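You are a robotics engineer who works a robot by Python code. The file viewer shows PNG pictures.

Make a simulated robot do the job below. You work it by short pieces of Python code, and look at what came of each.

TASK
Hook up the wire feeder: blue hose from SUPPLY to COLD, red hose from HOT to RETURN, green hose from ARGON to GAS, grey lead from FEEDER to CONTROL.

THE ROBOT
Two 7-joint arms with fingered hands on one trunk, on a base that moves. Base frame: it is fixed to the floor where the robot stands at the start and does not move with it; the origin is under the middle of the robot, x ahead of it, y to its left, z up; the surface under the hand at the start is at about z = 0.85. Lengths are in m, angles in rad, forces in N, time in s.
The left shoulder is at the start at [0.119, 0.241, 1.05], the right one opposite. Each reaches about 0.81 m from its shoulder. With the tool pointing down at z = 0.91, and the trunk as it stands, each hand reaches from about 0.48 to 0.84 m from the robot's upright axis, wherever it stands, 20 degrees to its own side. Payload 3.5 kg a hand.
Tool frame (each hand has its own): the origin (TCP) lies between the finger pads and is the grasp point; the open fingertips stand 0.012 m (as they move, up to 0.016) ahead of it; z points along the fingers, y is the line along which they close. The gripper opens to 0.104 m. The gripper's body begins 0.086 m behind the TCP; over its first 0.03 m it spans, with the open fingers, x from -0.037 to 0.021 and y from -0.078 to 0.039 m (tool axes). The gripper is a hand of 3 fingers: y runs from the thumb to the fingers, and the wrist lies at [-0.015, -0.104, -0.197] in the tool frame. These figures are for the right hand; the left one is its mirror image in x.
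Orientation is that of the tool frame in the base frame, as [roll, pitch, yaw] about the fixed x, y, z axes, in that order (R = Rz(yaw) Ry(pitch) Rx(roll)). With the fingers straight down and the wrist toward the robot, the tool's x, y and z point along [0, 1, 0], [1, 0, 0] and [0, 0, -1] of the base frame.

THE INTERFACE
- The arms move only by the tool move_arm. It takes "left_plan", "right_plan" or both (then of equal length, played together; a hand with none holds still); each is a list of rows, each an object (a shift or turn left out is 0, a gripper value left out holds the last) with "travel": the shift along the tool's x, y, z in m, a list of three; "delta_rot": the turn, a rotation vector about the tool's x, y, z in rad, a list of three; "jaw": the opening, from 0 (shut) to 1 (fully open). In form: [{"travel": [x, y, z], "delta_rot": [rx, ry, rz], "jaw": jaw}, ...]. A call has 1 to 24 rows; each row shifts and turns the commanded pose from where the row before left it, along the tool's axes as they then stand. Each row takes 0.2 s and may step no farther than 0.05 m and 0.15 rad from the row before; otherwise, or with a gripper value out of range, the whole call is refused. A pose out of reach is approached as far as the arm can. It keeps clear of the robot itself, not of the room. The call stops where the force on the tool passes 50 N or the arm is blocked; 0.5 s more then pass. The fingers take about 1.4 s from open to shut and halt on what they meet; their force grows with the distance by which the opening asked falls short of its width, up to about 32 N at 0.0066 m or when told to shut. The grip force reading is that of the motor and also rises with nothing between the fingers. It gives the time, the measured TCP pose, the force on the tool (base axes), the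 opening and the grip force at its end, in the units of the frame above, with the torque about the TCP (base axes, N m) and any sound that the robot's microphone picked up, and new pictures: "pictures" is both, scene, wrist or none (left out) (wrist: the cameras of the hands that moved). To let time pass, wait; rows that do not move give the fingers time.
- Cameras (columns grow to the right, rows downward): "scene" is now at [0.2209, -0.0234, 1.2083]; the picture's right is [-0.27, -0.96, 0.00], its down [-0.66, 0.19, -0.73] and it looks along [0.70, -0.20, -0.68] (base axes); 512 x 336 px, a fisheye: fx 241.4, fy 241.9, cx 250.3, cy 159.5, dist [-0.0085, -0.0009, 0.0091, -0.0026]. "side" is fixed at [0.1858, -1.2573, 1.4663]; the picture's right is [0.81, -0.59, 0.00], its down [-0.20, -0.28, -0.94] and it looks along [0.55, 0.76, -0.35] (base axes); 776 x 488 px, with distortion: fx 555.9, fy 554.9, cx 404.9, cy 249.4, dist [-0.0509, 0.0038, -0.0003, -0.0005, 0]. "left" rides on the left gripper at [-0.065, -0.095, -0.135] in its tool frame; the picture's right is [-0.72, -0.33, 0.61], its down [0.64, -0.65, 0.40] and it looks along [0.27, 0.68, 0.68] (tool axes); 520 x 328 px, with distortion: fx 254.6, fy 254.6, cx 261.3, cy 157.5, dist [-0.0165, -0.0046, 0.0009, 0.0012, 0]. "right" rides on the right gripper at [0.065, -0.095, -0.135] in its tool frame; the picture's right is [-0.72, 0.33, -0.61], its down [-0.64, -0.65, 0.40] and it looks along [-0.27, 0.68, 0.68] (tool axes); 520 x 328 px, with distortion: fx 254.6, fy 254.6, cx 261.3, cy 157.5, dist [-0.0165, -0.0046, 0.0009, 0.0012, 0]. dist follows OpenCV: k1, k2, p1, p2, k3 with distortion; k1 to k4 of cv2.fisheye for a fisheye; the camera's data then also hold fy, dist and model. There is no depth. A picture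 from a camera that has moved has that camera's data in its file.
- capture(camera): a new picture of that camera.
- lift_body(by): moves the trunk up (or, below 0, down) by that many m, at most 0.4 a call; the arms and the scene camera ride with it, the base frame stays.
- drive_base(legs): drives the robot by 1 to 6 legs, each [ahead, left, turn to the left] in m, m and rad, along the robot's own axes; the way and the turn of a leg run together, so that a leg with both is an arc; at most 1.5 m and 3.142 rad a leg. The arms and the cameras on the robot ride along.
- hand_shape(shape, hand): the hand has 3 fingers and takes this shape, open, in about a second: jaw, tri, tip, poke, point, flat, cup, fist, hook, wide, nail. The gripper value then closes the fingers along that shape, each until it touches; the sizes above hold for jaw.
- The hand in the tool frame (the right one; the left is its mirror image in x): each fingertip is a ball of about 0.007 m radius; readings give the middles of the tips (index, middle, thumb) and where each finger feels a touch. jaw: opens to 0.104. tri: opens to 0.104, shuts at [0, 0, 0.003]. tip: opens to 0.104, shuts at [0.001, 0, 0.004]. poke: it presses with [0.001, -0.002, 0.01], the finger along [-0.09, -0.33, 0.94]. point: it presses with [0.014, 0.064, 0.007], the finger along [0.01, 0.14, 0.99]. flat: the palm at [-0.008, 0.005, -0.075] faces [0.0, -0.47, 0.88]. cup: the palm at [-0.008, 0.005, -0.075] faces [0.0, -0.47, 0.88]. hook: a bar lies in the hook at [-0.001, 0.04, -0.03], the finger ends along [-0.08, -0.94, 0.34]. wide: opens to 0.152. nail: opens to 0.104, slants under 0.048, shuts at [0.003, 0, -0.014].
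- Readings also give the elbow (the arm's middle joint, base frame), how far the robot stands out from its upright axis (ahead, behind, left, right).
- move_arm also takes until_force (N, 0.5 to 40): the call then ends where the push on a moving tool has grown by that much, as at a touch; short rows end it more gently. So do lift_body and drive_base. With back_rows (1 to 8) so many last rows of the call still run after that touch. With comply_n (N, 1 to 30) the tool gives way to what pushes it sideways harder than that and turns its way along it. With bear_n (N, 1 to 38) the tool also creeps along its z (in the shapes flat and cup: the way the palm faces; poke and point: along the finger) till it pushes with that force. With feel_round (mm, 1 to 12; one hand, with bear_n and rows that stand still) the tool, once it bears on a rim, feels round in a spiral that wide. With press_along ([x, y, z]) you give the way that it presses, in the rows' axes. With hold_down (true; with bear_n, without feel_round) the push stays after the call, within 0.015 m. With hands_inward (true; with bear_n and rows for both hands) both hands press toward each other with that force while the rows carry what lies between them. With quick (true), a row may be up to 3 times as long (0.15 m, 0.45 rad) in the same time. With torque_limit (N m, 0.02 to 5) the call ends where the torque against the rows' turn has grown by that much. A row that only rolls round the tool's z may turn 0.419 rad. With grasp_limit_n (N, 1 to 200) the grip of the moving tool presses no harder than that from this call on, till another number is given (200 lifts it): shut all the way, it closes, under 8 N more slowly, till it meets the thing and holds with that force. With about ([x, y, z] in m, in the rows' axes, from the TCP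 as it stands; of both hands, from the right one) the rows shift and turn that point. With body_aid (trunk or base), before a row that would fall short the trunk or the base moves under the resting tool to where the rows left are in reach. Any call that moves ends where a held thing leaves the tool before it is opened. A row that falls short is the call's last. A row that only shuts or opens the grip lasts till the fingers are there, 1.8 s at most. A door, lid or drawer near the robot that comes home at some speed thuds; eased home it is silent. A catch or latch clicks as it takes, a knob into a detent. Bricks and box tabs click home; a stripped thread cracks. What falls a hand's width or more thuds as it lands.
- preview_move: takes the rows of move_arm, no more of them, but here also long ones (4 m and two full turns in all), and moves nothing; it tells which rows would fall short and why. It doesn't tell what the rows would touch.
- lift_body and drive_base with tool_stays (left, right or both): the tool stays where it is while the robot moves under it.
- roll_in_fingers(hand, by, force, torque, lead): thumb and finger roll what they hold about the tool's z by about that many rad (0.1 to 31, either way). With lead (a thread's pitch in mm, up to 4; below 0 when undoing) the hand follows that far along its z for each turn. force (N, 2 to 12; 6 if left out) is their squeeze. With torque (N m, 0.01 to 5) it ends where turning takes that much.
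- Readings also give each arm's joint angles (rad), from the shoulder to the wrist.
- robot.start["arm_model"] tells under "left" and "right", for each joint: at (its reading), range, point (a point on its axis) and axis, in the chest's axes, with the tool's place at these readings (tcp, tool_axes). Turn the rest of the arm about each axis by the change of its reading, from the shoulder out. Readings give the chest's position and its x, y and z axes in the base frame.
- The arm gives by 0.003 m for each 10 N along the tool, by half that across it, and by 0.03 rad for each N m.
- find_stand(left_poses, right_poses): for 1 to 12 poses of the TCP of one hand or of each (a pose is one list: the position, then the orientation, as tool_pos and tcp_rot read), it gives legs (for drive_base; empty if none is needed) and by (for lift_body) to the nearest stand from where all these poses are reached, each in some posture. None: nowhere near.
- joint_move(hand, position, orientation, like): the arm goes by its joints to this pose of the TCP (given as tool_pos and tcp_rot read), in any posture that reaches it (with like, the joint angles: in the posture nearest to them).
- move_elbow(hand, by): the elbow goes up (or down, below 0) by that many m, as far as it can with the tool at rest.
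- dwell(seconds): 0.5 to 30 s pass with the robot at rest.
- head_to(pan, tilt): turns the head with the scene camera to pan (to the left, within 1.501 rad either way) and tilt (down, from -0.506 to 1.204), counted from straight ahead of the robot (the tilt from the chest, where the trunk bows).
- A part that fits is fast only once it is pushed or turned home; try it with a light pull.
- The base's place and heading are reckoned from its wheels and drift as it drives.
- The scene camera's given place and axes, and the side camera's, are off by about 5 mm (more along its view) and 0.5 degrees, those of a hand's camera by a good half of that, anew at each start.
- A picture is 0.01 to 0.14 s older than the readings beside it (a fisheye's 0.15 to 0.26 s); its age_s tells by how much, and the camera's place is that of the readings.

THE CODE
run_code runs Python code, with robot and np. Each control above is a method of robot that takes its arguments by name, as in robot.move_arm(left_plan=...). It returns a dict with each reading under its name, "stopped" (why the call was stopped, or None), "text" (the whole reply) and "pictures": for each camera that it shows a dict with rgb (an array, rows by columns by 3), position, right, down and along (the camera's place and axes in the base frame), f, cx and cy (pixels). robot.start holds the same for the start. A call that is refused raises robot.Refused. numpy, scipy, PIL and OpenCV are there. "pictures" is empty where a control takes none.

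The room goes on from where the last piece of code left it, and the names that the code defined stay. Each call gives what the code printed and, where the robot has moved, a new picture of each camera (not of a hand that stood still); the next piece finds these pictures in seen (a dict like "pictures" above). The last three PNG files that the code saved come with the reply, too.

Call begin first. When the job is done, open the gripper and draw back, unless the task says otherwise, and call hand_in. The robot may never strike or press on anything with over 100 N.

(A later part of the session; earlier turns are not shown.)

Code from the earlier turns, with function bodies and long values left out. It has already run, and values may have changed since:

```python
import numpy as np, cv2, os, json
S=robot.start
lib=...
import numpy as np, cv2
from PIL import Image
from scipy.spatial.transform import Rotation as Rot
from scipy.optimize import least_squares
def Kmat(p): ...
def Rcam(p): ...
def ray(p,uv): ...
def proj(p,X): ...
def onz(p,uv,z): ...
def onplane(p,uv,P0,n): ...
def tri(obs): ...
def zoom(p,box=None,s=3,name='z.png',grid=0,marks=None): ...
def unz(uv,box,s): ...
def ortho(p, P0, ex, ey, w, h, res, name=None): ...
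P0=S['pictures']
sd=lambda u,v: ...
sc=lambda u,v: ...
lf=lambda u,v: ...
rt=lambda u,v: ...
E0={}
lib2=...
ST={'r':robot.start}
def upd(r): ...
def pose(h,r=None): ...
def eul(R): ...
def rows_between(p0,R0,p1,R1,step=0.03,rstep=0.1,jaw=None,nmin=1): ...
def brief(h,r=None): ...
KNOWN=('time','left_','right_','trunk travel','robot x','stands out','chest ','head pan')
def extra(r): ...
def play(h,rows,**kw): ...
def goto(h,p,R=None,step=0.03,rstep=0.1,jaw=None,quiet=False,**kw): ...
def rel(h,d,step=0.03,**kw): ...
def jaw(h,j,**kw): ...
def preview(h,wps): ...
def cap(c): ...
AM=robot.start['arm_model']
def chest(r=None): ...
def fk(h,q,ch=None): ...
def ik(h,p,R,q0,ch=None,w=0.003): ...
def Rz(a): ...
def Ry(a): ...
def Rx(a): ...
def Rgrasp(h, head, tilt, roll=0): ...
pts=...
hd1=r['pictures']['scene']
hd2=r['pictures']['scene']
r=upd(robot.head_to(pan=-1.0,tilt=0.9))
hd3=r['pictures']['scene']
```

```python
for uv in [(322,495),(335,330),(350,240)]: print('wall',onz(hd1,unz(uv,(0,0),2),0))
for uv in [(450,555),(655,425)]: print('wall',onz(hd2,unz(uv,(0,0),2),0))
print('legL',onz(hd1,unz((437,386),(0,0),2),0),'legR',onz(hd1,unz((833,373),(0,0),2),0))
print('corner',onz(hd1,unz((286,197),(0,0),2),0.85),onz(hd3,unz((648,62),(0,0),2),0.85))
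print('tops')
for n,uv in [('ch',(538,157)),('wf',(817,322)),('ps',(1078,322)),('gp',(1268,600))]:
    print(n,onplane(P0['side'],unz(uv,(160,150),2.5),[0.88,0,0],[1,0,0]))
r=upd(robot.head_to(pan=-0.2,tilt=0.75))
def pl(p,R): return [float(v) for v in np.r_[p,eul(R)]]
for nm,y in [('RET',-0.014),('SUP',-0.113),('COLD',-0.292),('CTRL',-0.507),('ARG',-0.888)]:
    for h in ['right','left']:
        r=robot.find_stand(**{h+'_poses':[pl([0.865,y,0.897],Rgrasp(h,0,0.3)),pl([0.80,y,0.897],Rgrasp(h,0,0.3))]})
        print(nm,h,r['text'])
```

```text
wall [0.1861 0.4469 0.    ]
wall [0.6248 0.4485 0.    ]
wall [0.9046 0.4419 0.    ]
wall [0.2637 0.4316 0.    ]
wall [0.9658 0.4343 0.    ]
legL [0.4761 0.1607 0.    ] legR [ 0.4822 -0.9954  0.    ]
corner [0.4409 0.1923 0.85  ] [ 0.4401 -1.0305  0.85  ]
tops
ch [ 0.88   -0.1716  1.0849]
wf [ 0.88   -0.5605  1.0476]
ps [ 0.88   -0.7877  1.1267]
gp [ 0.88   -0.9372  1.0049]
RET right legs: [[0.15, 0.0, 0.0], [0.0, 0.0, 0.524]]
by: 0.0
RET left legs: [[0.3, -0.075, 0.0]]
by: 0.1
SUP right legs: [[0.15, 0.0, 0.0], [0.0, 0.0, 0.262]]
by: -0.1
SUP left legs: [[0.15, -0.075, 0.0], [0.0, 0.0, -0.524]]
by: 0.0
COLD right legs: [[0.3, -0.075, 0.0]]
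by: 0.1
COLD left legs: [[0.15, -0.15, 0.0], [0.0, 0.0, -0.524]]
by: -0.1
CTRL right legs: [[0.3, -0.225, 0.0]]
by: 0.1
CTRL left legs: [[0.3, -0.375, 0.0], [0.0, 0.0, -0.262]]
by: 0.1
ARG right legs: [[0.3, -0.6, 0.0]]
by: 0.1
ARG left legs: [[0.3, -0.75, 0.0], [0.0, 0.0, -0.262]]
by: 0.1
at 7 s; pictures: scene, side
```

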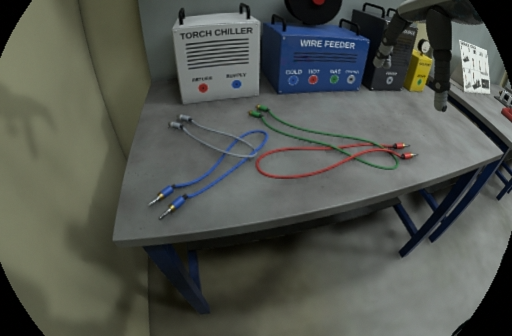

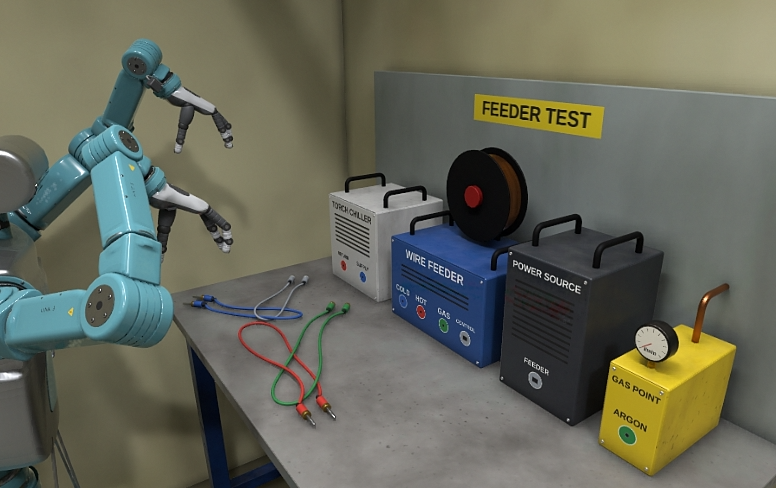

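```python
CH={0.0:chest()}
for i in range(2):
    r=upd(robot.lift_body(by=0.1)); extra(r)
    CH[round(0.1*(i+1),1)]=chest()
    print(r['chest position'],r['chest axes'],r['stands out'],r['trunk travel left (down, up)']); brief('left');brief('right')
    print(r['left_joint angles'],r['right_joint angles'])
```

```text
[0.0607, -0.0002, 1.1589] [[0.9856, 0.0, -0.1692], [0.0, 1.0, 0.0001], [0.1692, -0.0001, 0.9856]] [0.642, 0.24, 0.3, 0.551] [-0.25, 0.504]
left t=8.7 pos [0.5659 0.0536 1.3474] rot [-3.135  0.002  1.571] F [0.7, -0.3, -0.3] M [0.01, -0.01, -0.01] gap 0.1035 grip 0.0 stop None
right t=8.7 pos [ 0.4292 -0.2679  1.2126] rot [-3.138  0.002  1.57 ] F [0.1, -0.6, 0.7] M [0.03, 0.0, 0.0] gap 0.1038 grip 0.1 stop None
[2.302, -0.152, -0.611, 0.574, 0.654, -1.962, 0.492] [1.97, 0.958, -0.848, 2.028, 1.518, -2.009, 0.972]
   >> the left hand was carried 0.018 m aside
[0.0325, 0.0006, 1.2559] [[0.9958, 0.0, -0.0915], [0.0, 1.0, 0.0], [0.0915, 0.0, 0.9958]] [0.623, 0.24, 0.305, 0.54] [-0.35, 0.404]
left t=10.5 pos [0.5487 0.0552 1.4631] rot [3.114 0.    1.568] F [-0.1, 0.1, 0.3] M [-0.01, -0.01, -0.04] gap 0.1037 grip 0.1 stop None
right t=10.5 pos [ 0.4295 -0.2673  1.312 ] rot [-3.136  0.002  1.571] F [-0.4, -0.4, 0.1] M [0.0, 0.02, 0.0] gap 0.1038 grip 0.1 stop None
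[2.37, -0.264, -0.346, 0.213, 0.367, -1.803, 0.337] [1.848, 0.899, -0.831, 1.936, 1.426, -2.011, 0.899]
at 10 s; pictures: scene, right, left, side
```

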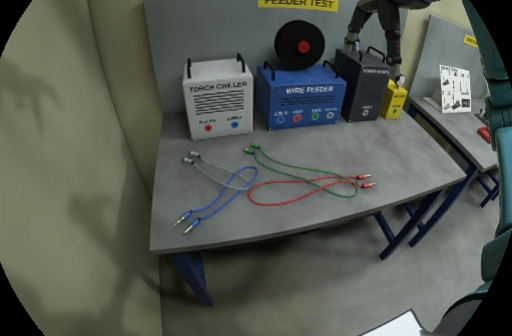

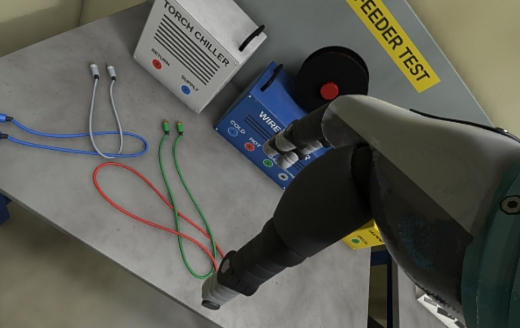

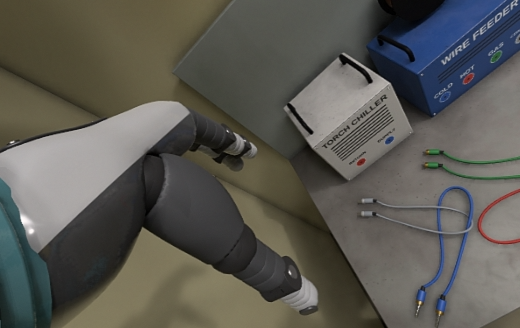

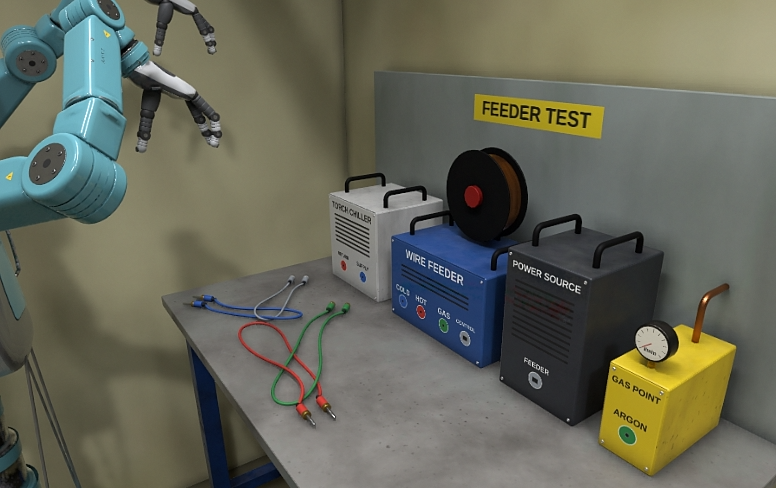

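```python
print(onplane(P0['side'],(57,400),[0,-0.12,0],[0,1,0]),onplane(P0['side'],(50,460),[0,-0.12,0],[0,1,0]),onplane(P0['side'],(78,480),[0,0,0],[0,1,0]))
print(onplane(seen['side'],(32,350),[0,-0.12,0],[0,1,0]),onplane(seen['side'],(24,460),[0,0,0],[0,1,0]))
def chest_at(bx,by,th,lift):
    c,R=CH[lift]; return np.array([bx,by,0])+Rz(th)@c,Rz(th)@R
def best_ik(h,p,R,ch,n=8,seed=0):
    rg=np.array(AM[h]['range']);rs=np.random.RandomState(seed);out=[]
    for i in range(n):
        q0=np.array([1.0,0.6,0,1.3,0,0,0])+rs.randn(7)*[.5,.4,.7,.4,1.5,1,1.5]
        q,e=ik(h,np.array(p),R,q0,ch,w=0.0005)
        m=np.min(np.minimum(q-rg[:,0],rg[:,1]-q))
        out.append((e,m,q,fk(h,q,ch)[2][3]))
    return out
d=np.radians
T={'greyB':([0.762,0.073,0.86],d(50)),'greenA':([0.793,-0.171,0.86],d(42)),'blueA':([0.537,0.085,0.86],d(133)),'SUP':([0.865,-0.113,0.897],0),'COLD':([0.865,-0.292,0.897],0)}
ch=chest_at(0.22,-0.2,0,0.1)
for k,(p,hd) in T.items():
    print(k)
    for e,m,q,el in best_ik('left',p,Rgrasp('left',hd,0.3),ch,6): print('  %.4f %.2f'%(e,m),q.round(2),el.round(2))
```

```text
[ 0.1564 -0.12    0.8121] [ 0.1165 -0.12    0.6819] [0.1509 0.     0.5201]
[ 0.1383 -0.12    0.932 ] [0.0627 0.     0.6215]
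greyB
  0.0000 0.57 [ 0.89  0.99 -0.85  1.95  0.84 -1.06  0.04] [0.44 0.28 1.03]
  0.0512 0.02 [ 0.9  -0.38  0.65  1.79  2.84  1.79  1.74] [ 0.51 -0.06  0.96]
  0.0000 0.02 [ 0.71 -0.38  0.57  1.95 -0.07 -1.74 -1.36] [ 0.47 -0.06  0.92]
  0.0000 0.15 [ 1.44  1.1  -1.55  1.95 -2.26  0.82 -2.85] [0.46 0.3  1.11]
  0.0000 0.32 [ 0.54  0.03  0.2   1.95  0.29 -1.69 -0.88] [0.44 0.05 0.88]
  0.0000 0.02 [ 0.71 -0.38  0.57  1.95 -0.07 -1.74 -1.36] [ 0.47 -0.06  0.92]
greenA
  0.0000 0.79 [ 1.33  0.39 -1.36  1.65  0.69 -1.14  0.37] [0.57 0.13 1.04]
  0.0479 0.02 [ 0.57 -0.38 -0.31  1.68  2.84  1.45  2.54] [ 0.43 -0.08  0.91]
  0.0000 0.02 [ 0.63 -0.38 -0.17  1.65 -0.11 -1.49 -0.73] [ 0.45 -0.08  0.92]
  0.0000 0.56 [ 1.81  0.33 -2.01  1.65 -2.27  0.79 -2.34] [0.59 0.11 1.16]
  0.0000 0.23 [ 0.69 -0.17 -0.37  1.65  0.07 -1.5  -0.5 ] [ 0.47 -0.02  0.91]
  0.0000 0.02 [ 0.63 -0.38 -0.17  1.65 -0.11 -1.49 -0.73] [ 0.45 -0.08  0.92]
blueA
  0.0136 0.02 [ 1.7   0.81 -2.04  2.49  0.98 -1.99  2.39] [0.53 0.24 1.13]
  0.0135 0.02 [ 0.07 -0.16 -0.23  2.49  2.16  1.99 -2.92] [ 0.3  -0.01  0.86]
  0.0135 0.02 [ 0.03 -0.38 -0.14  2.49 -1.08 -1.78  0.1 ] [ 0.29 -0.08  0.88]
  0.0134 0.02 [ 1.7   0.81 -2.04  2.49 -2.16  1.99 -0.75] [0.53 0.24 1.13]
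  0.0135 0.02 [ 0.03 -0.37 -0.14  2.49 -1.07 -1.79  0.1 ] [ 0.29 -0.07  0.87]
  0.0135 0.02 [ 0.03 -0.38 -0.14  2.49 -1.08 -1.78  0.1 ] [ 0.29 -0.08  0.88]
SUP
  0.0000 0.75 [ 1.35  0.35 -1.    1.08  1.46 -1.17 -1.15] [0.58 0.12 1.06]
  0.0267 0.02 [ 1.4  -0.38  0.94  0.78  2.84  1.63  1.26] [ 0.58 -0.05  1.08]
  0.0000 0.02 [ 1.17 -0.38  0.53  1.08  0.03 -1.74 -1.74] [ 0.55 -0.06  1.02]
  0.0373 0.02 [ 2.03  0.27 -2.55  1.18 -2.84 -0.51 -2.06] [0.59 0.1  1.22]
  0.1458 0.02 [ 2.04 -0.38  2.55  1.59 -1.08 -1.33  2.98] [ 0.58 -0.06  1.22]
  0.0000 0.02 [ 1.17 -0.38  0.53  1.08  0.03 -1.74 -1.74] [ 0.55 -0.06  1.02]
COLD
  0.0000 0.24 [ 1.48 -0.16 -1.11  0.58  1.41 -1.02 -1.11] [ 0.59 -0.03  1.09]
  0.2009 0.02 [ 0.63 -0.38 -0.6   1.44  2.84  1.19  2.35] [ 0.44 -0.09  0.92]
  0.0000 0.02 [ 1.31 -0.38 -0.16  0.58  0.49 -1.26 -1.29] [ 0.57 -0.08  1.07]
  0.0363 0.02 [ 1.98 -0.15 -2.55  0.93 -2.84 -0.46 -1.75] [ 0.59 -0.02  1.2 ]
  0.2456 0.02 [ 1.73 -0.38  2.55  1.08 -0.91 -1.27  2.98] [ 0.59 -0.06  1.13]
  0.0000 0.02 [ 1.31 -0.38 -0.16  0.58  0.49 -1.26 -1.29] [ 0.57 -0.08  1.07]
at 10 s; pictures: none, as the robot has not moved
```

```python
r=upd(robot.drive_base(legs=[[0.2,-0.2,0]])); extra(r); print(r['robot x, y, heading'],r['stopped'],r['chest position'])
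brief('left');brief('right')
Rg=Rgrasp('left',d(50),0.3)
tp=np.array([0.70,0.05,1.08])
q,e=ik('left',tp,Rg,np.array([1.2,0.8,-1.1,1.8,0.8,-1.1,0.2]));print(q,e,fk('left',q)[2])
preview('left',[(tp,Rg)])
```

```text
[0.2067, -0.2048, 0.003] None [0.2394, -0.2044, 1.256]
left t=12.8 pos [ 0.7544 -0.1478  1.4632] rot [3.112 0.    1.568] F [0.1, 0.1, -0.2] M [0.0, -0.02, 0.0] gap 0.1037 grip 0.2 stop None
right t=12.8 pos [ 0.6357 -0.4709  1.3129] rot [-3.138  0.002  1.571] F [0.4, -0.4, 0.9] M [-0.04, -0.01, 0.0] gap 0.1038 grip 0.2 stop None
[ 1.2562  1.0765 -1.0168  2.111   1.0824 -1.2645  0.1841] 2.2129059557683097e-05 [[ 0.2593 -0.0309  1.2542]
 [ 0.2593  0.0361  1.2542]
 [ 0.2987  0.1158  1.2373]
 [ 0.4165  0.29    1.2031]
 [ 0.4889  0.2346  1.2242]
 [ 0.5918  0.0835  1.2728]
 [ 0.6256  0.0721  1.231 ]]
every row is in reach
left fingertips at the last pose, as now bent (base frame): [[0.74, 0.007, 1.075], [0.752, 0.019, 1.08], [0.654, 0.087, 1.078]]
at 13 s; pictures: scene, right, left, side
```

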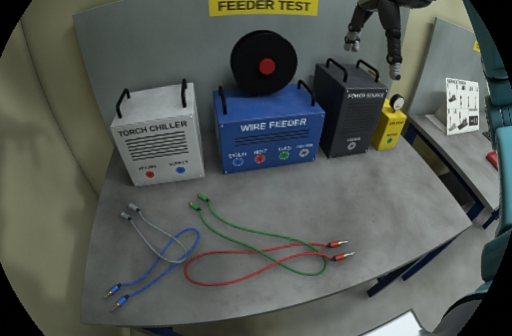

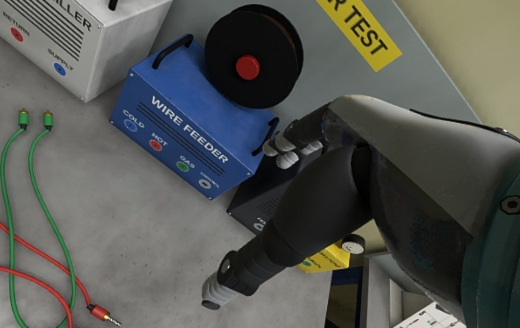

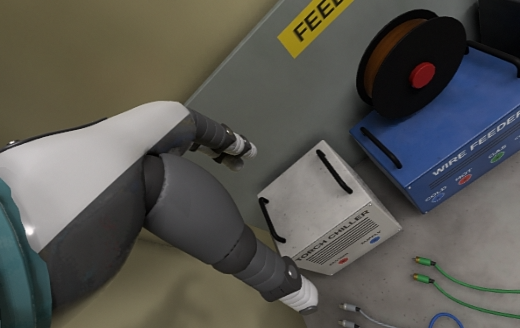

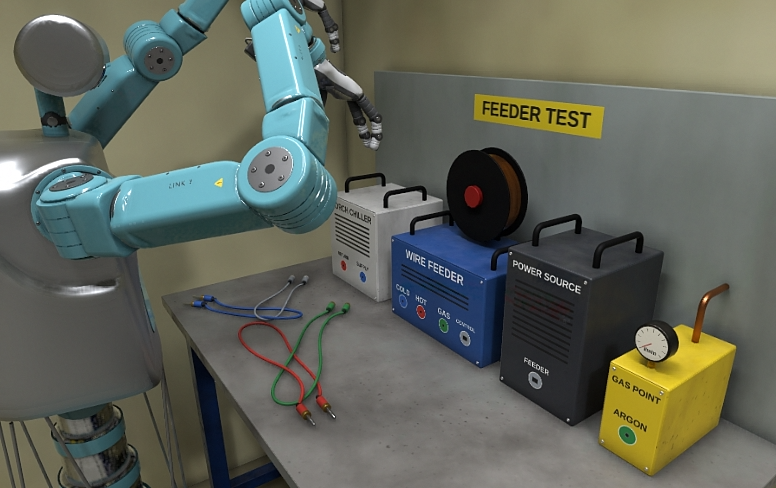

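```python
r=goto('left',tp,Rg,step=0.035); print(r['left_joint angles'],r['left_elbow'])
V=[cap('left')]
r=upd(robot.lift_body(by=-0.08)); extra(r); brief('left'); print(r['chest position'],r['left_joint angles'],r['left_elbow'])
V.append(cap('left'))
zoom(V[-1],None,2.5,'a.png')
```

```text
>> left joints allow a turn about the tool's z of: [3.316, -2.443]
left t=16.2 pos [0.6988 0.0478 1.0811] rot [-3.141 -0.302  0.872] F [0.9, 0.1, -0.4] M [-0.02, 0.0, 0.02] gap 0.1037 grip 0.1 stop None
[1.265, 1.075, -1.021, 2.119, 1.082, -1.271, 0.192] [0.4164, 0.2884, 1.2014]
left t=17.8 pos [0.6975 0.0486 1.0001] rot [-3.141 -0.3    0.872] F [0.1, 0.1, 0.9] M [0.03, -0.02, -0.03] gap 0.1037 grip 0.0 stop None
[0.2601, -0.2034, 1.1753] [1.082, 1.031, -0.728, 2.204, 1.037, -1.408, 0.162] [0.4325, 0.2861, 1.0885]
at 18 s; pictures: scene, right, left, side, a.png
```

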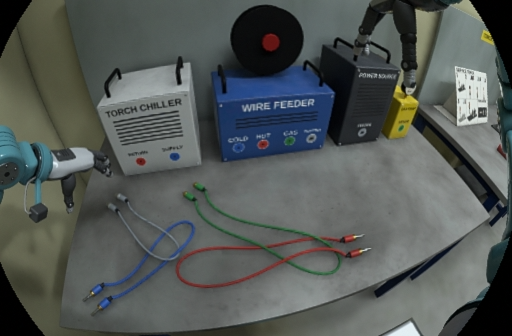

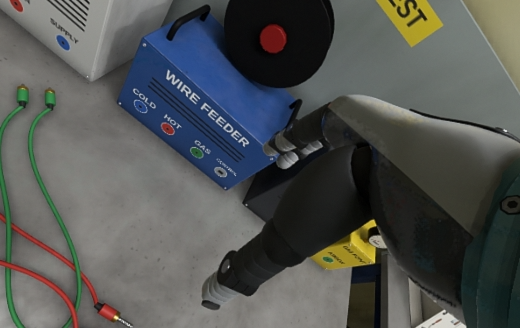

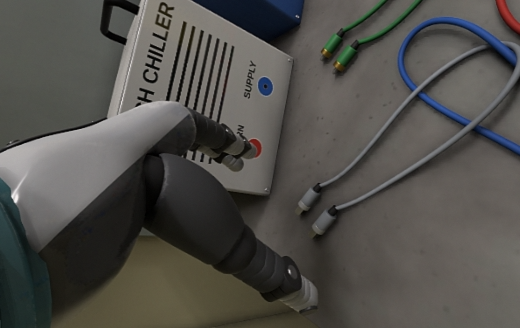

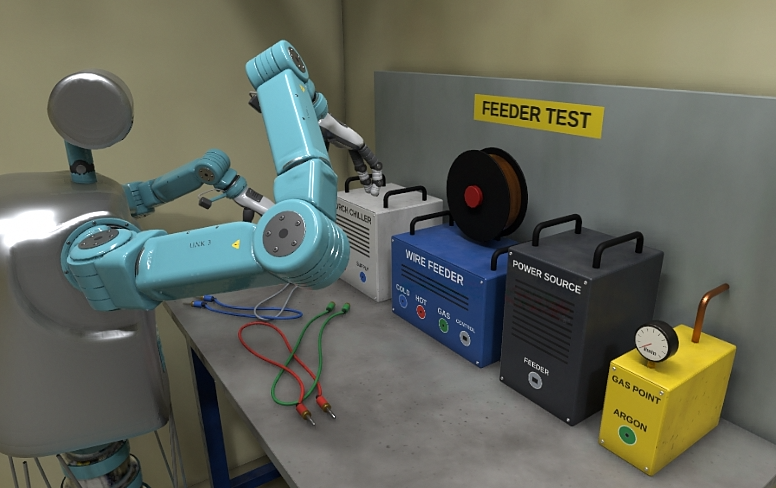

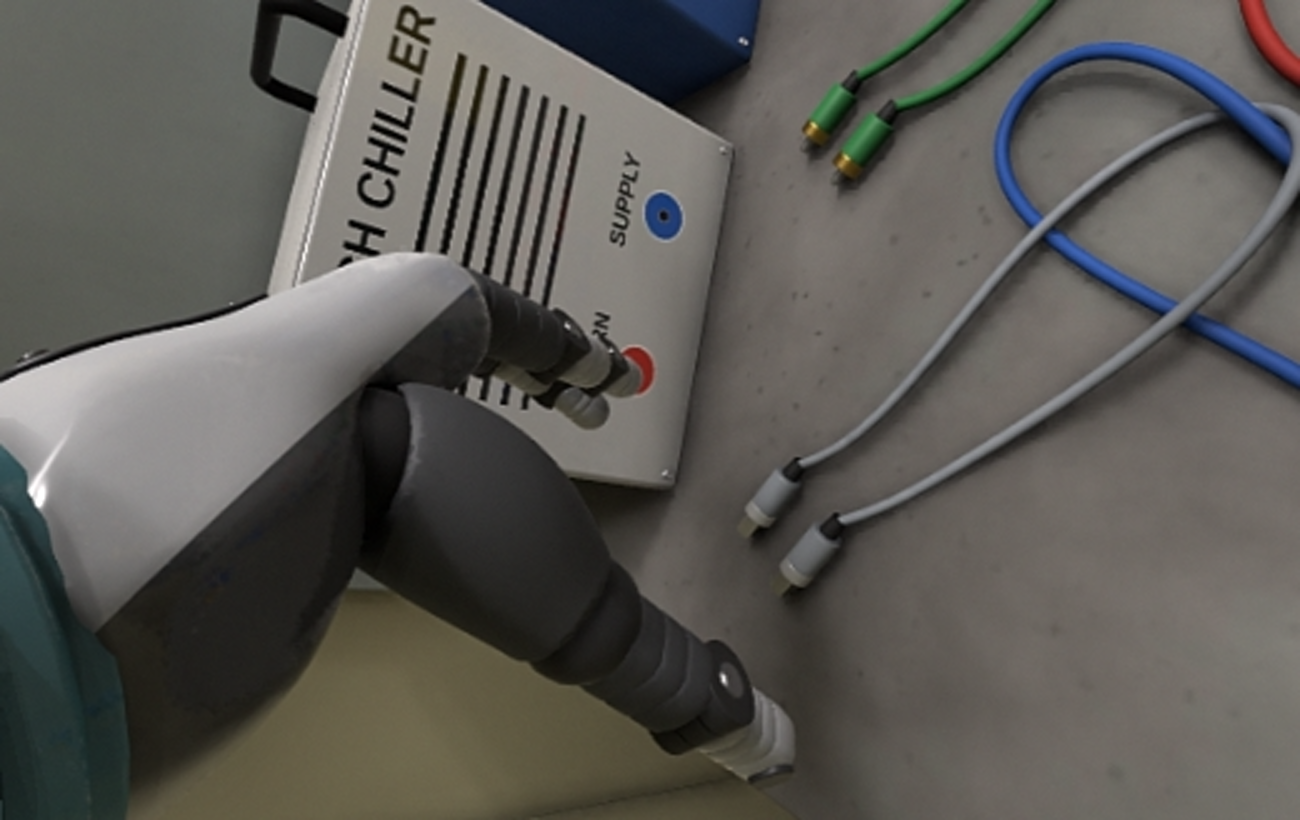

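```python
r=jaw('left',0.28); print(r['left_fingertips'])
r=goto('left',[0.765,0.07,0.93],Rg); print(r['left_joint angles'],r['left_elbow'])
V.append(cap('left'))
zoom(V[-1],None,2.5,'a.png')
r=goto('left',[0.79,0.115,0.90],Rg); print(r['left_joint angles'],r['left_elbow'])
V.append(cap('left'))
zoom(V[-1],None,2.5,'b.png')
```

```text
>> left joints allow a turn about the tool's z of: [3.491, -1.047]
left t=19.7 pos [0.699  0.0484 0.9994] rot [-3.141 -0.298  0.872] F [0.0, 0.1, -0.4] M [0.0, -0.03, -0.01] gap 0.0269 grip 0.1 stop None
[[-0.006, 0.0209, 0.0043], [0.0111, 0.0206, 0.0037], [-0.0001, -0.0205, 0.0035]]
   >> left joints allow a turn about the tool's z of: [2.967, -2.793]
left t=21.0 pos [0.7667 0.0696 0.929 ] rot [ 3.139 -0.3    0.874] F [0.7, -0.4, 0.0] M [0.01, -0.02, 0.01] gap 0.027 grip 0.0 stop None
[1.0, 0.939, -0.794, 1.895, 0.939, -1.189, -0.035] [0.4413, 0.2694, 1.0603]
   >> left joints allow a turn about the tool's z of: [2.618, -3.84]
left t=21.9 pos [0.7877 0.1144 0.9025] rot [ 3.137 -0.3    0.875] F [-0.2, -0.2, -0.1] M [-0.03, 0.03, 0.0] gap 0.027 grip 0.1 stop None
[0.965, 0.963, -0.784, 1.723, 1.014, -1.058, -0.211] [0.4308, 0.2758, 1.0592]
at 22 s; pictures: scene, left, side, a.png, b.png
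```

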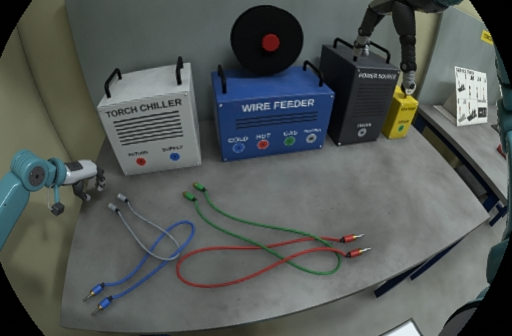

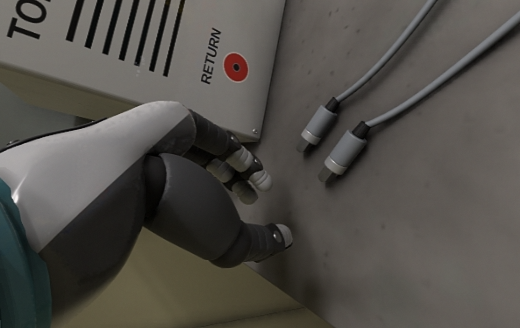

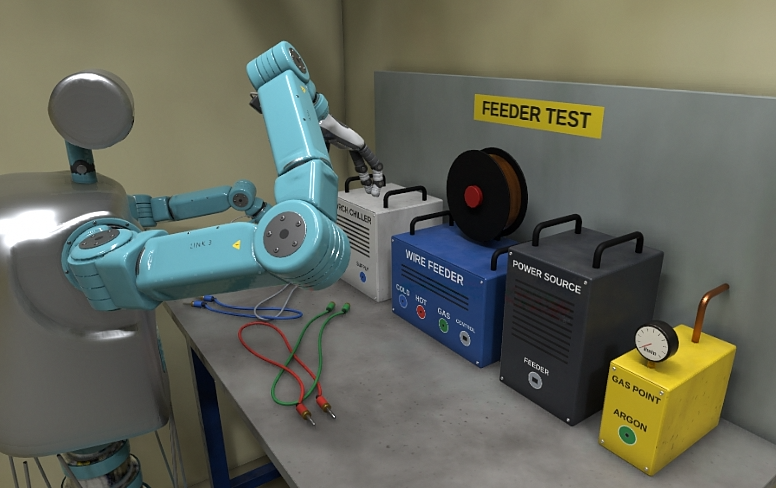

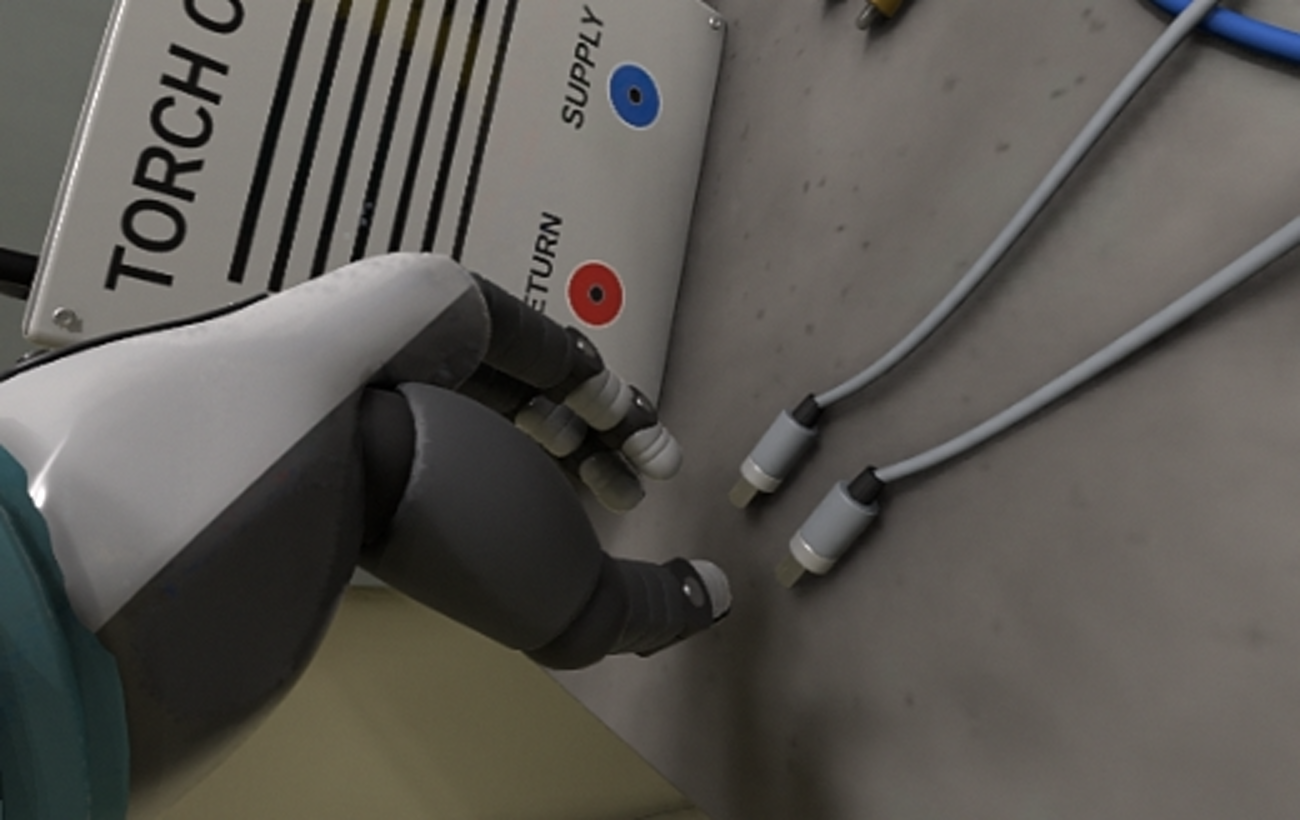

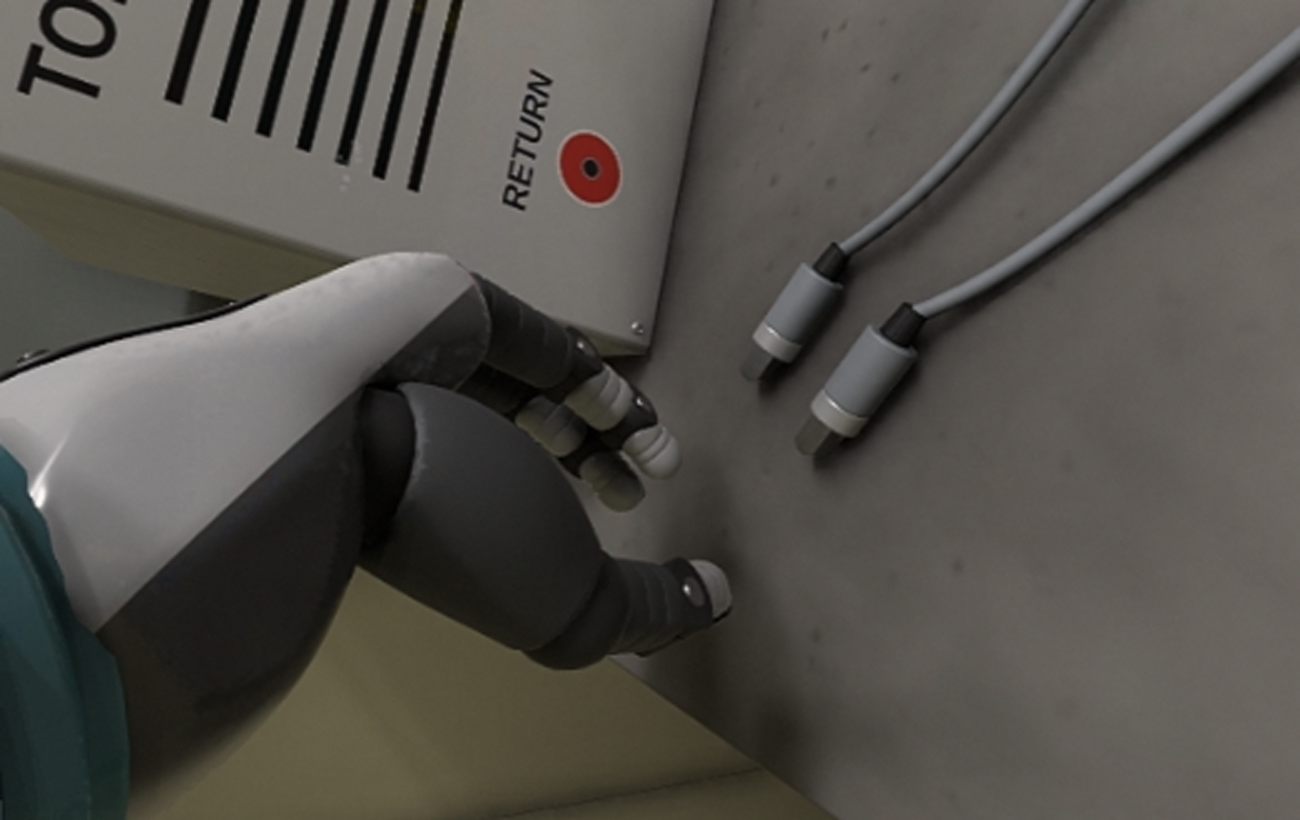

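```python
def snap(c):
    r=robot.capture(camera=c); p=r['pictures'][c]
    p=dict(p); rr=ST['r']
    if c in ('left','right'): p['tp'],p['tR']=pose(c); p['q']=np.array(rr[c+'_joint angles'])
    return p
r=robot.capture(camera='left'); print(r.keys()); print(r['text'][:300])
CALL=[]
poses=[([0.77,0.06,0.96],Rgrasp('left',d(50),0.3)),
([0.76,0.02,0.93],Rgrasp('left',d(25),0.45)),
([0.75,0.00,0.96],Rgrasp('left',d(60),0.1,-0.3)),
([0.76,-0.08,0.95],Rgrasp('left',d(80),0.2,-0.4)),
([0.74,-0.05,0.93],Rgrasp('left',d(40),0.7,-0.2)),
([0.78,-0.06,0.94],Rgrasp('left',d(0),0.3,0.0)),
([0.70,-0.10,0.98],Rgrasp('left',d(30),0.4,0.0)),
([0.72,-0.15,0.95],Rgrasp('left',d(70),0.3,-0.2)),
]
preview('left',poses)
for p,R in poses:
    q,e=ik('left',np.array(p),R,np.array(ST['r']['left_joint angles'])); print(q.round(2),round(e,4),fk('left',q)[2][[3,5,6]].round(2).tolist())
```

```text
dict_keys(['stopped', 'text', 'taken', 'pictures'])
taken
every row is in reach
left fingertips at the last pose, as now bent (base frame): [[0.739, -0.161, 0.947], [0.745, -0.146, 0.953], [0.701, -0.141, 0.942]]
[ 1.08  0.91 -0.79  1.9   0.97 -1.28 -0.02] 0.0 [[0.46, 0.26, 1.07], [0.66, 0.09, 1.15], [0.7, 0.08, 1.11]]
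[ 1.01  0.92 -0.84  1.94  1.06 -1.07 -0.45] 0.0 [[0.44, 0.26, 1.06], [0.65, 0.08, 1.11], [0.68, 0.06, 1.07]]
[ 0.8   0.89 -0.62  2.11  0.76 -1.09  0.36] 0.0001 [[0.42, 0.26, 1.02], [0.61, 0.08, 1.12], [0.65, 0.06, 1.09]]
[ 0.8   0.43 -0.81  2.12 -0.04 -1.54  0.69] 0.0001 [[0.47, 0.14, 0.96], [0.59, -0.07, 1.09], [0.63, -0.07, 1.06]]
[ 0.77  0.7  -0.88  2.23  0.16 -1.24  0.1 ] 0.0001 [[0.44, 0.21, 0.98], [0.57, -0.02, 1.07], [0.61, -0.03, 1.04]]
[ 1.16  0.61 -0.82  1.54  1.42 -1.3  -0.98] 0.0001 [[0.51, 0.19, 1.05], [0.74, 0.04, 1.13], [0.75, 0.01, 1.09]]
[ 1.16  0.64 -0.94  2.18  0.84 -1.46  0.06] 0.0 [[0.51, 0.2, 1.05], [0.59, -0.04, 1.17], [0.62, -0.06, 1.13]]
[ 0.99  0.28 -1.    2.07  0.12 -1.78  0.65] 0.0001 [[0.51, 0.1, 0.99], [0.57, -0.14, 1.12], [0.62, -0.14, 1.08]]
at 22 s; pictures: scene, side
```

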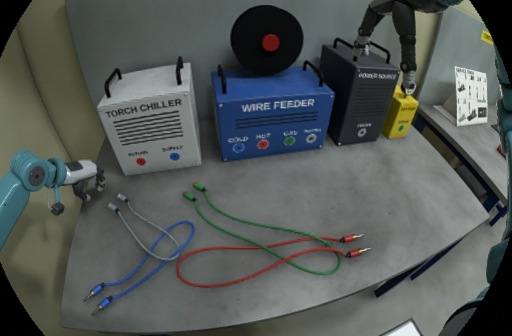

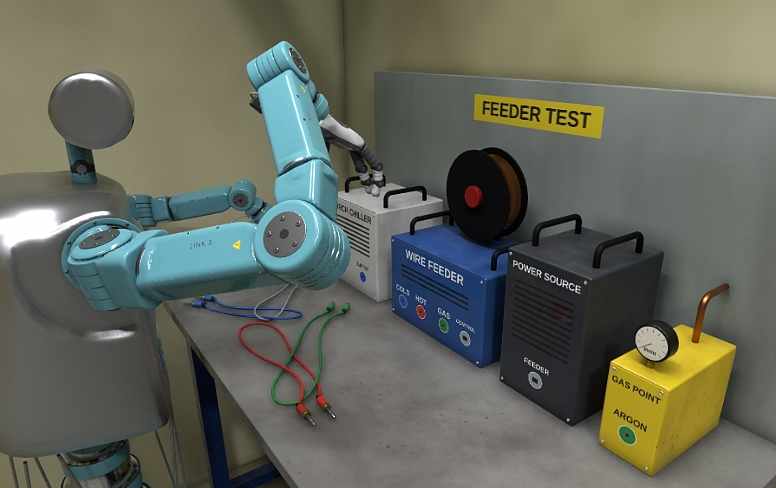

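```python
def extra(r):
    for l in r['text'].split('\n'):
        if l.strip() and not l.startswith(KNOWN) and 'joints allow a turn' not in l: print('   >>',l)
CALL=[snap('left')]
for p,R in poses:
    r=goto('left',p,R)
    if r['stopped']: break
    CALL.append(snap('left'))
def mosaic(ims,nc,name):
    ims=list(ims)
    while len(ims)%nc: ims.append(np.zeros_like(ims[0]))
    Image.fromarray(np.vstack([np.hstack(ims[i:i+nc]) for i in range(0,len(ims),nc)])).save(name)
mosaic([p['rgb'] for p in CALL],3,'a.png')
for p in CALL:
    print(p['tR'].T@(p['position']-p['tp']),Rot.from_matrix(p['tR'].T@Rcam(p)).as_rotvec(), fk('left',p['q'])[0]-p['tp'])
```

```text
left t=23.0 pos [0.7706 0.0609 0.9595] rot [-3.139 -0.298  0.87 ] F [-0.4, 0.0, 0.4] M [0.0, -0.01, 0.01] gap 0.0272 grip 0.0 stop None
left t=24.7 pos [0.7619 0.0194 0.9285] rot [-3.139 -0.449  0.435] F [1.1, 1.3, 0.4] M [0.01, 0.03, 0.01] gap 0.0272 grip 0.0 stop None
left t=26.7 pos [ 0.7498 -0.0012  0.96  ] rot [ 2.841 -0.101  1.079] F [-0.1, 0.7, 0.1] M [0.0, 0.01, -0.01] gap 0.0272 grip 0.1 stop None
left t=28.2 pos [ 0.7585 -0.0788  0.9512] rot [ 2.731 -0.18   1.478] F [-0.4, 0.4, 0.2] M [0.04, -0.01, 0.02] gap 0.0272 grip 0.0 stop None
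left t=30.2 pos [ 0.7397 -0.0497  0.933 ] rot [ 2.88  -0.685  0.865] F [0.0, 0.0, 0.5] M [-0.04, -0.01, 0.0] gap 0.0272 grip 0.0 stop None
left t=32.4 pos [ 0.7816 -0.0608  0.9355] rot [-3.141 -0.291 -0.001] F [0.7, -0.6, 0.4] M [-0.01, -0.03, 0.01] gap 0.0272 grip 0.1 stop None
left t=34.1 pos [ 0.6986 -0.0989  0.9807] rot [ 3.139 -0.405  0.523] F [-0.3, 1.3, 0.9] M [-0.05, 0.02, 0.02] gap 0.0272 grip 0.2 stop None
left t=36.2 pos [ 0.7206 -0.1507  0.9505] rot [ 2.932 -0.296  1.283] F [0.2, -0.4, -0.9] M [0.02, 0.03, -0.01] gap 0.0272 grip 0.0 stop None
[-0.0631 -0.0948 -0.1337] [-0.6776 -0.8379 -2.3428] [-0.0003 -0.0002 -0.0002]
[-0.0657 -0.0933 -0.1336] [-0.6791 -0.8346 -2.3449] [-0.0004 -0.0003  0.0007]
[-0.0654 -0.0955 -0.1351] [-0.6789 -0.8373 -2.3472] [-0.0016  0.      0.0005]
[-0.0638 -0.0944 -0.1344] [-0.6762 -0.8366 -2.3437] [-0.002   0.0004  0.0012]
[-0.0654 -0.0951 -0.1342] [-0.6788 -0.8345 -2.3448] [-0.0014 -0.0004  0.0004]
[-0.065  -0.0942 -0.1329] [-0.6762 -0.837  -2.3455] [-0.0007 -0.0006 -0.001 ]
[-0.0652 -0.0946 -0.1352] [-0.6761 -0.837  -2.3449] [-0.0021  0.0002  0.0019]
[-0.0642 -0.0941 -0.1347] [-0.6792 -0.8364 -2.3439] [-0.0011 -0.0011 -0.0007]
[-0.0652 -0.095  -0.1348] [-0.6764 -0.835  -2.346 ] [-0.0016 -0.0005 -0.    ]
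at 36 s; pictures: scene, left, side, a.png
```

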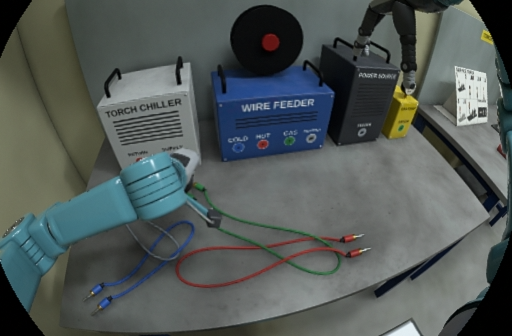

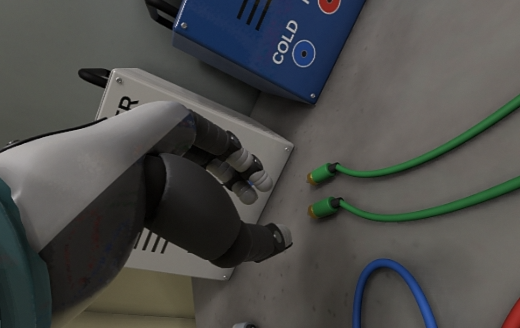

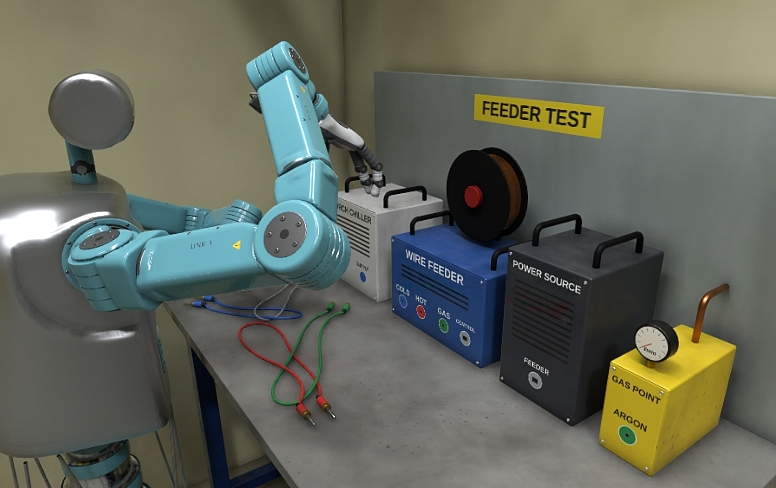

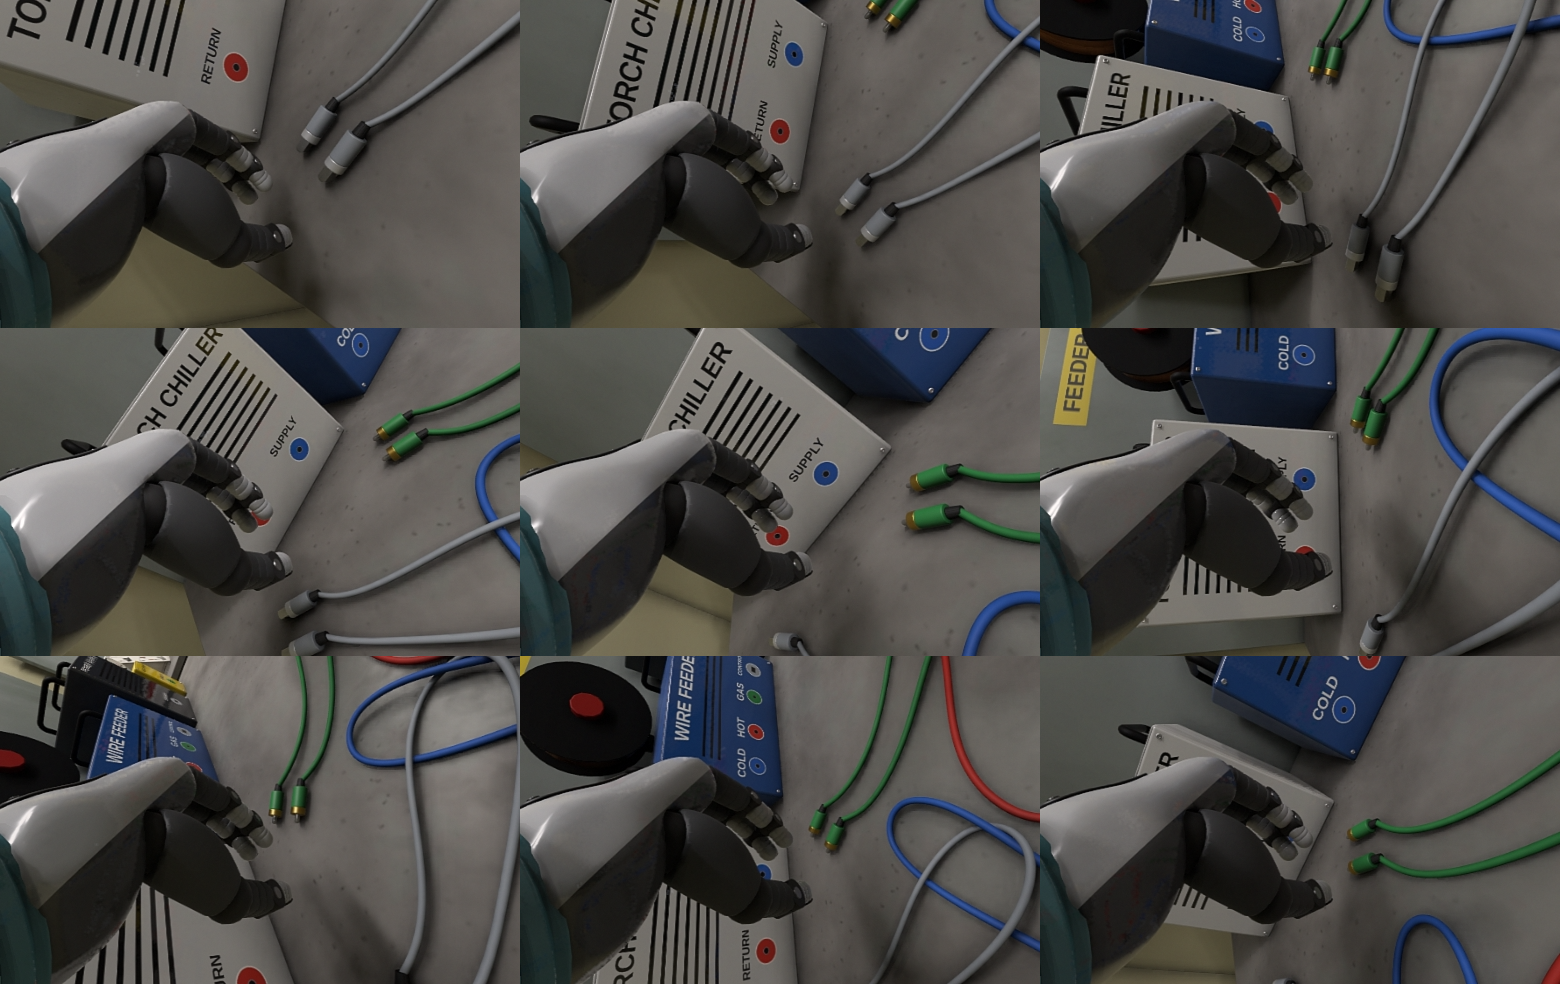

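```python
lib3=r'''
def socket_center(p,X,rad=0.017,n=(-1,0,0),show=None,it=2):
    # symmetric-centre search in the rectified panel picture; returns pixel and score
    X=np.array(X,float);res=0.00025
    ex=np.array([0,-1,0.]);ey=np.array([0,0,-1.])
    for k in range(it):
        im=ortho(p,X,ex,ey,0.06,0.06,res).astype(np.float32);N=im.shape[0];c=N//2
        r=int(rad/res);m=int((0.012 if k==0 else 0.002)/res);st=2 if k==0 else 1
        yy,xx=np.mgrid[-r:r+1,-r:r+1];mask=(xx**2+yy**2<=r*r);rb=np.sqrt(xx**2+yy**2)[mask].round().astype(int)
        best=[]
        for dy in range(-m,m+1,st):
            for dx in range(-m,m+1,st):
                w=im[c+dy-r:c+dy+r+1,c+dx-r:c+dx+r+1]
                a=w[mask];b=w[::-1,::-1][mask]
                best.append((((a-b)**2).sum()/(((a-a.mean(0))**2).sum()+1e-6),dx,dy))
        best.sort();s,dx,dy=best[0]
        X=X+ex*dx*res+ey*dy*res
    return proj(p,X),s,X
'''
open('lib3.py','w').write(lib3); exec(lib3)
clicks={0:{'RETURN':(236,67)},1:{'SUPPLY':(273,54),'RETURN':(260,131)},2:{'COLD':(215,35),'HOT':(212,6)},3:{'SUPPLY':(298,120),'COLD':(360,16)},4:{'SUPPLY':(305,146),'RETURN':(257,208)},5:{'COLD':(263,27),'SUPPLY':(264,151)},7:{'RETURN':(246,295),'COLD':(238,110),'HOT':(236,76),'GAS':(234,41)},8:{'COLD':(303,54)}}
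OB=[];tiles=[]
for i,c in clicks.items():
    for k,uv in c.items():
        if uv[1]<10: continue
        X=onplane(CALL[i],uv,[0.88,0,0],[1,0,0])
        u,s,X=socket_center(CALL[i],X,rad=0.015)
        OB.append((i,k,u));print(i,k,u,round(s,3),X)
        tiles.append(cv2.drawMarker(ortho(CALL[i],X,[0,-1,0],[0,0,-1],0.05,0.05,0.00025),(100,100),(255,255,0),0,8))
mosaic(tiles,7,'a.png')
```

```text
0 RETURN [236.  67.] 0.066 [ 0.88   -0.0105  0.904 ]
1 SUPPLY [273.8637  54.0517] 0.085 [ 0.88   -0.1108  0.9043]
1 RETURN [259.8301 130.946 ] 0.069 [ 0.88   -0.0144  0.9044]
2 COLD [214.7645  33.9287] 0.068 [ 0.88   -0.2861  0.9052]
3 SUPPLY [298.9805 121.0514] 0.101 [ 0.88   -0.1118  0.9046]
3 COLD [360.1589  16.6747] 0.078 [ 0.88   -0.2861  0.9047]
4 SUPPLY [305.4035 145.4818] 0.074 [ 0.88   -0.114   0.9028]
4 RETURN [256.9009 207.5242] 0.559 [ 0.88   -0.0169  0.903 ]
5 COLD [263.5271  26.4223] 0.076 [ 0.88   -0.2903  0.9039]
5 SUPPLY [264. 151.] 0.476 [ 0.88   -0.1148  0.904 ]
7 RETURN [245.7978 294.3849] 0.075 [ 0.88   -0.0192  0.9062]
7 COLD [237.1741 109.5402] 0.173 [ 0.88   -0.2918  0.906 ]
7 HOT [235.5918  75.4048] 0.052 [ 0.88   -0.36    0.9061]
7 GAS [233.9817  40.581 ] 0.132 [ 0.88   -0.4381  0.9062]
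8 COLD [303.518   53.3277] 0.058 [ 0.88   -0.2933  0.9039]
at 36 s; pictures: a.png
```

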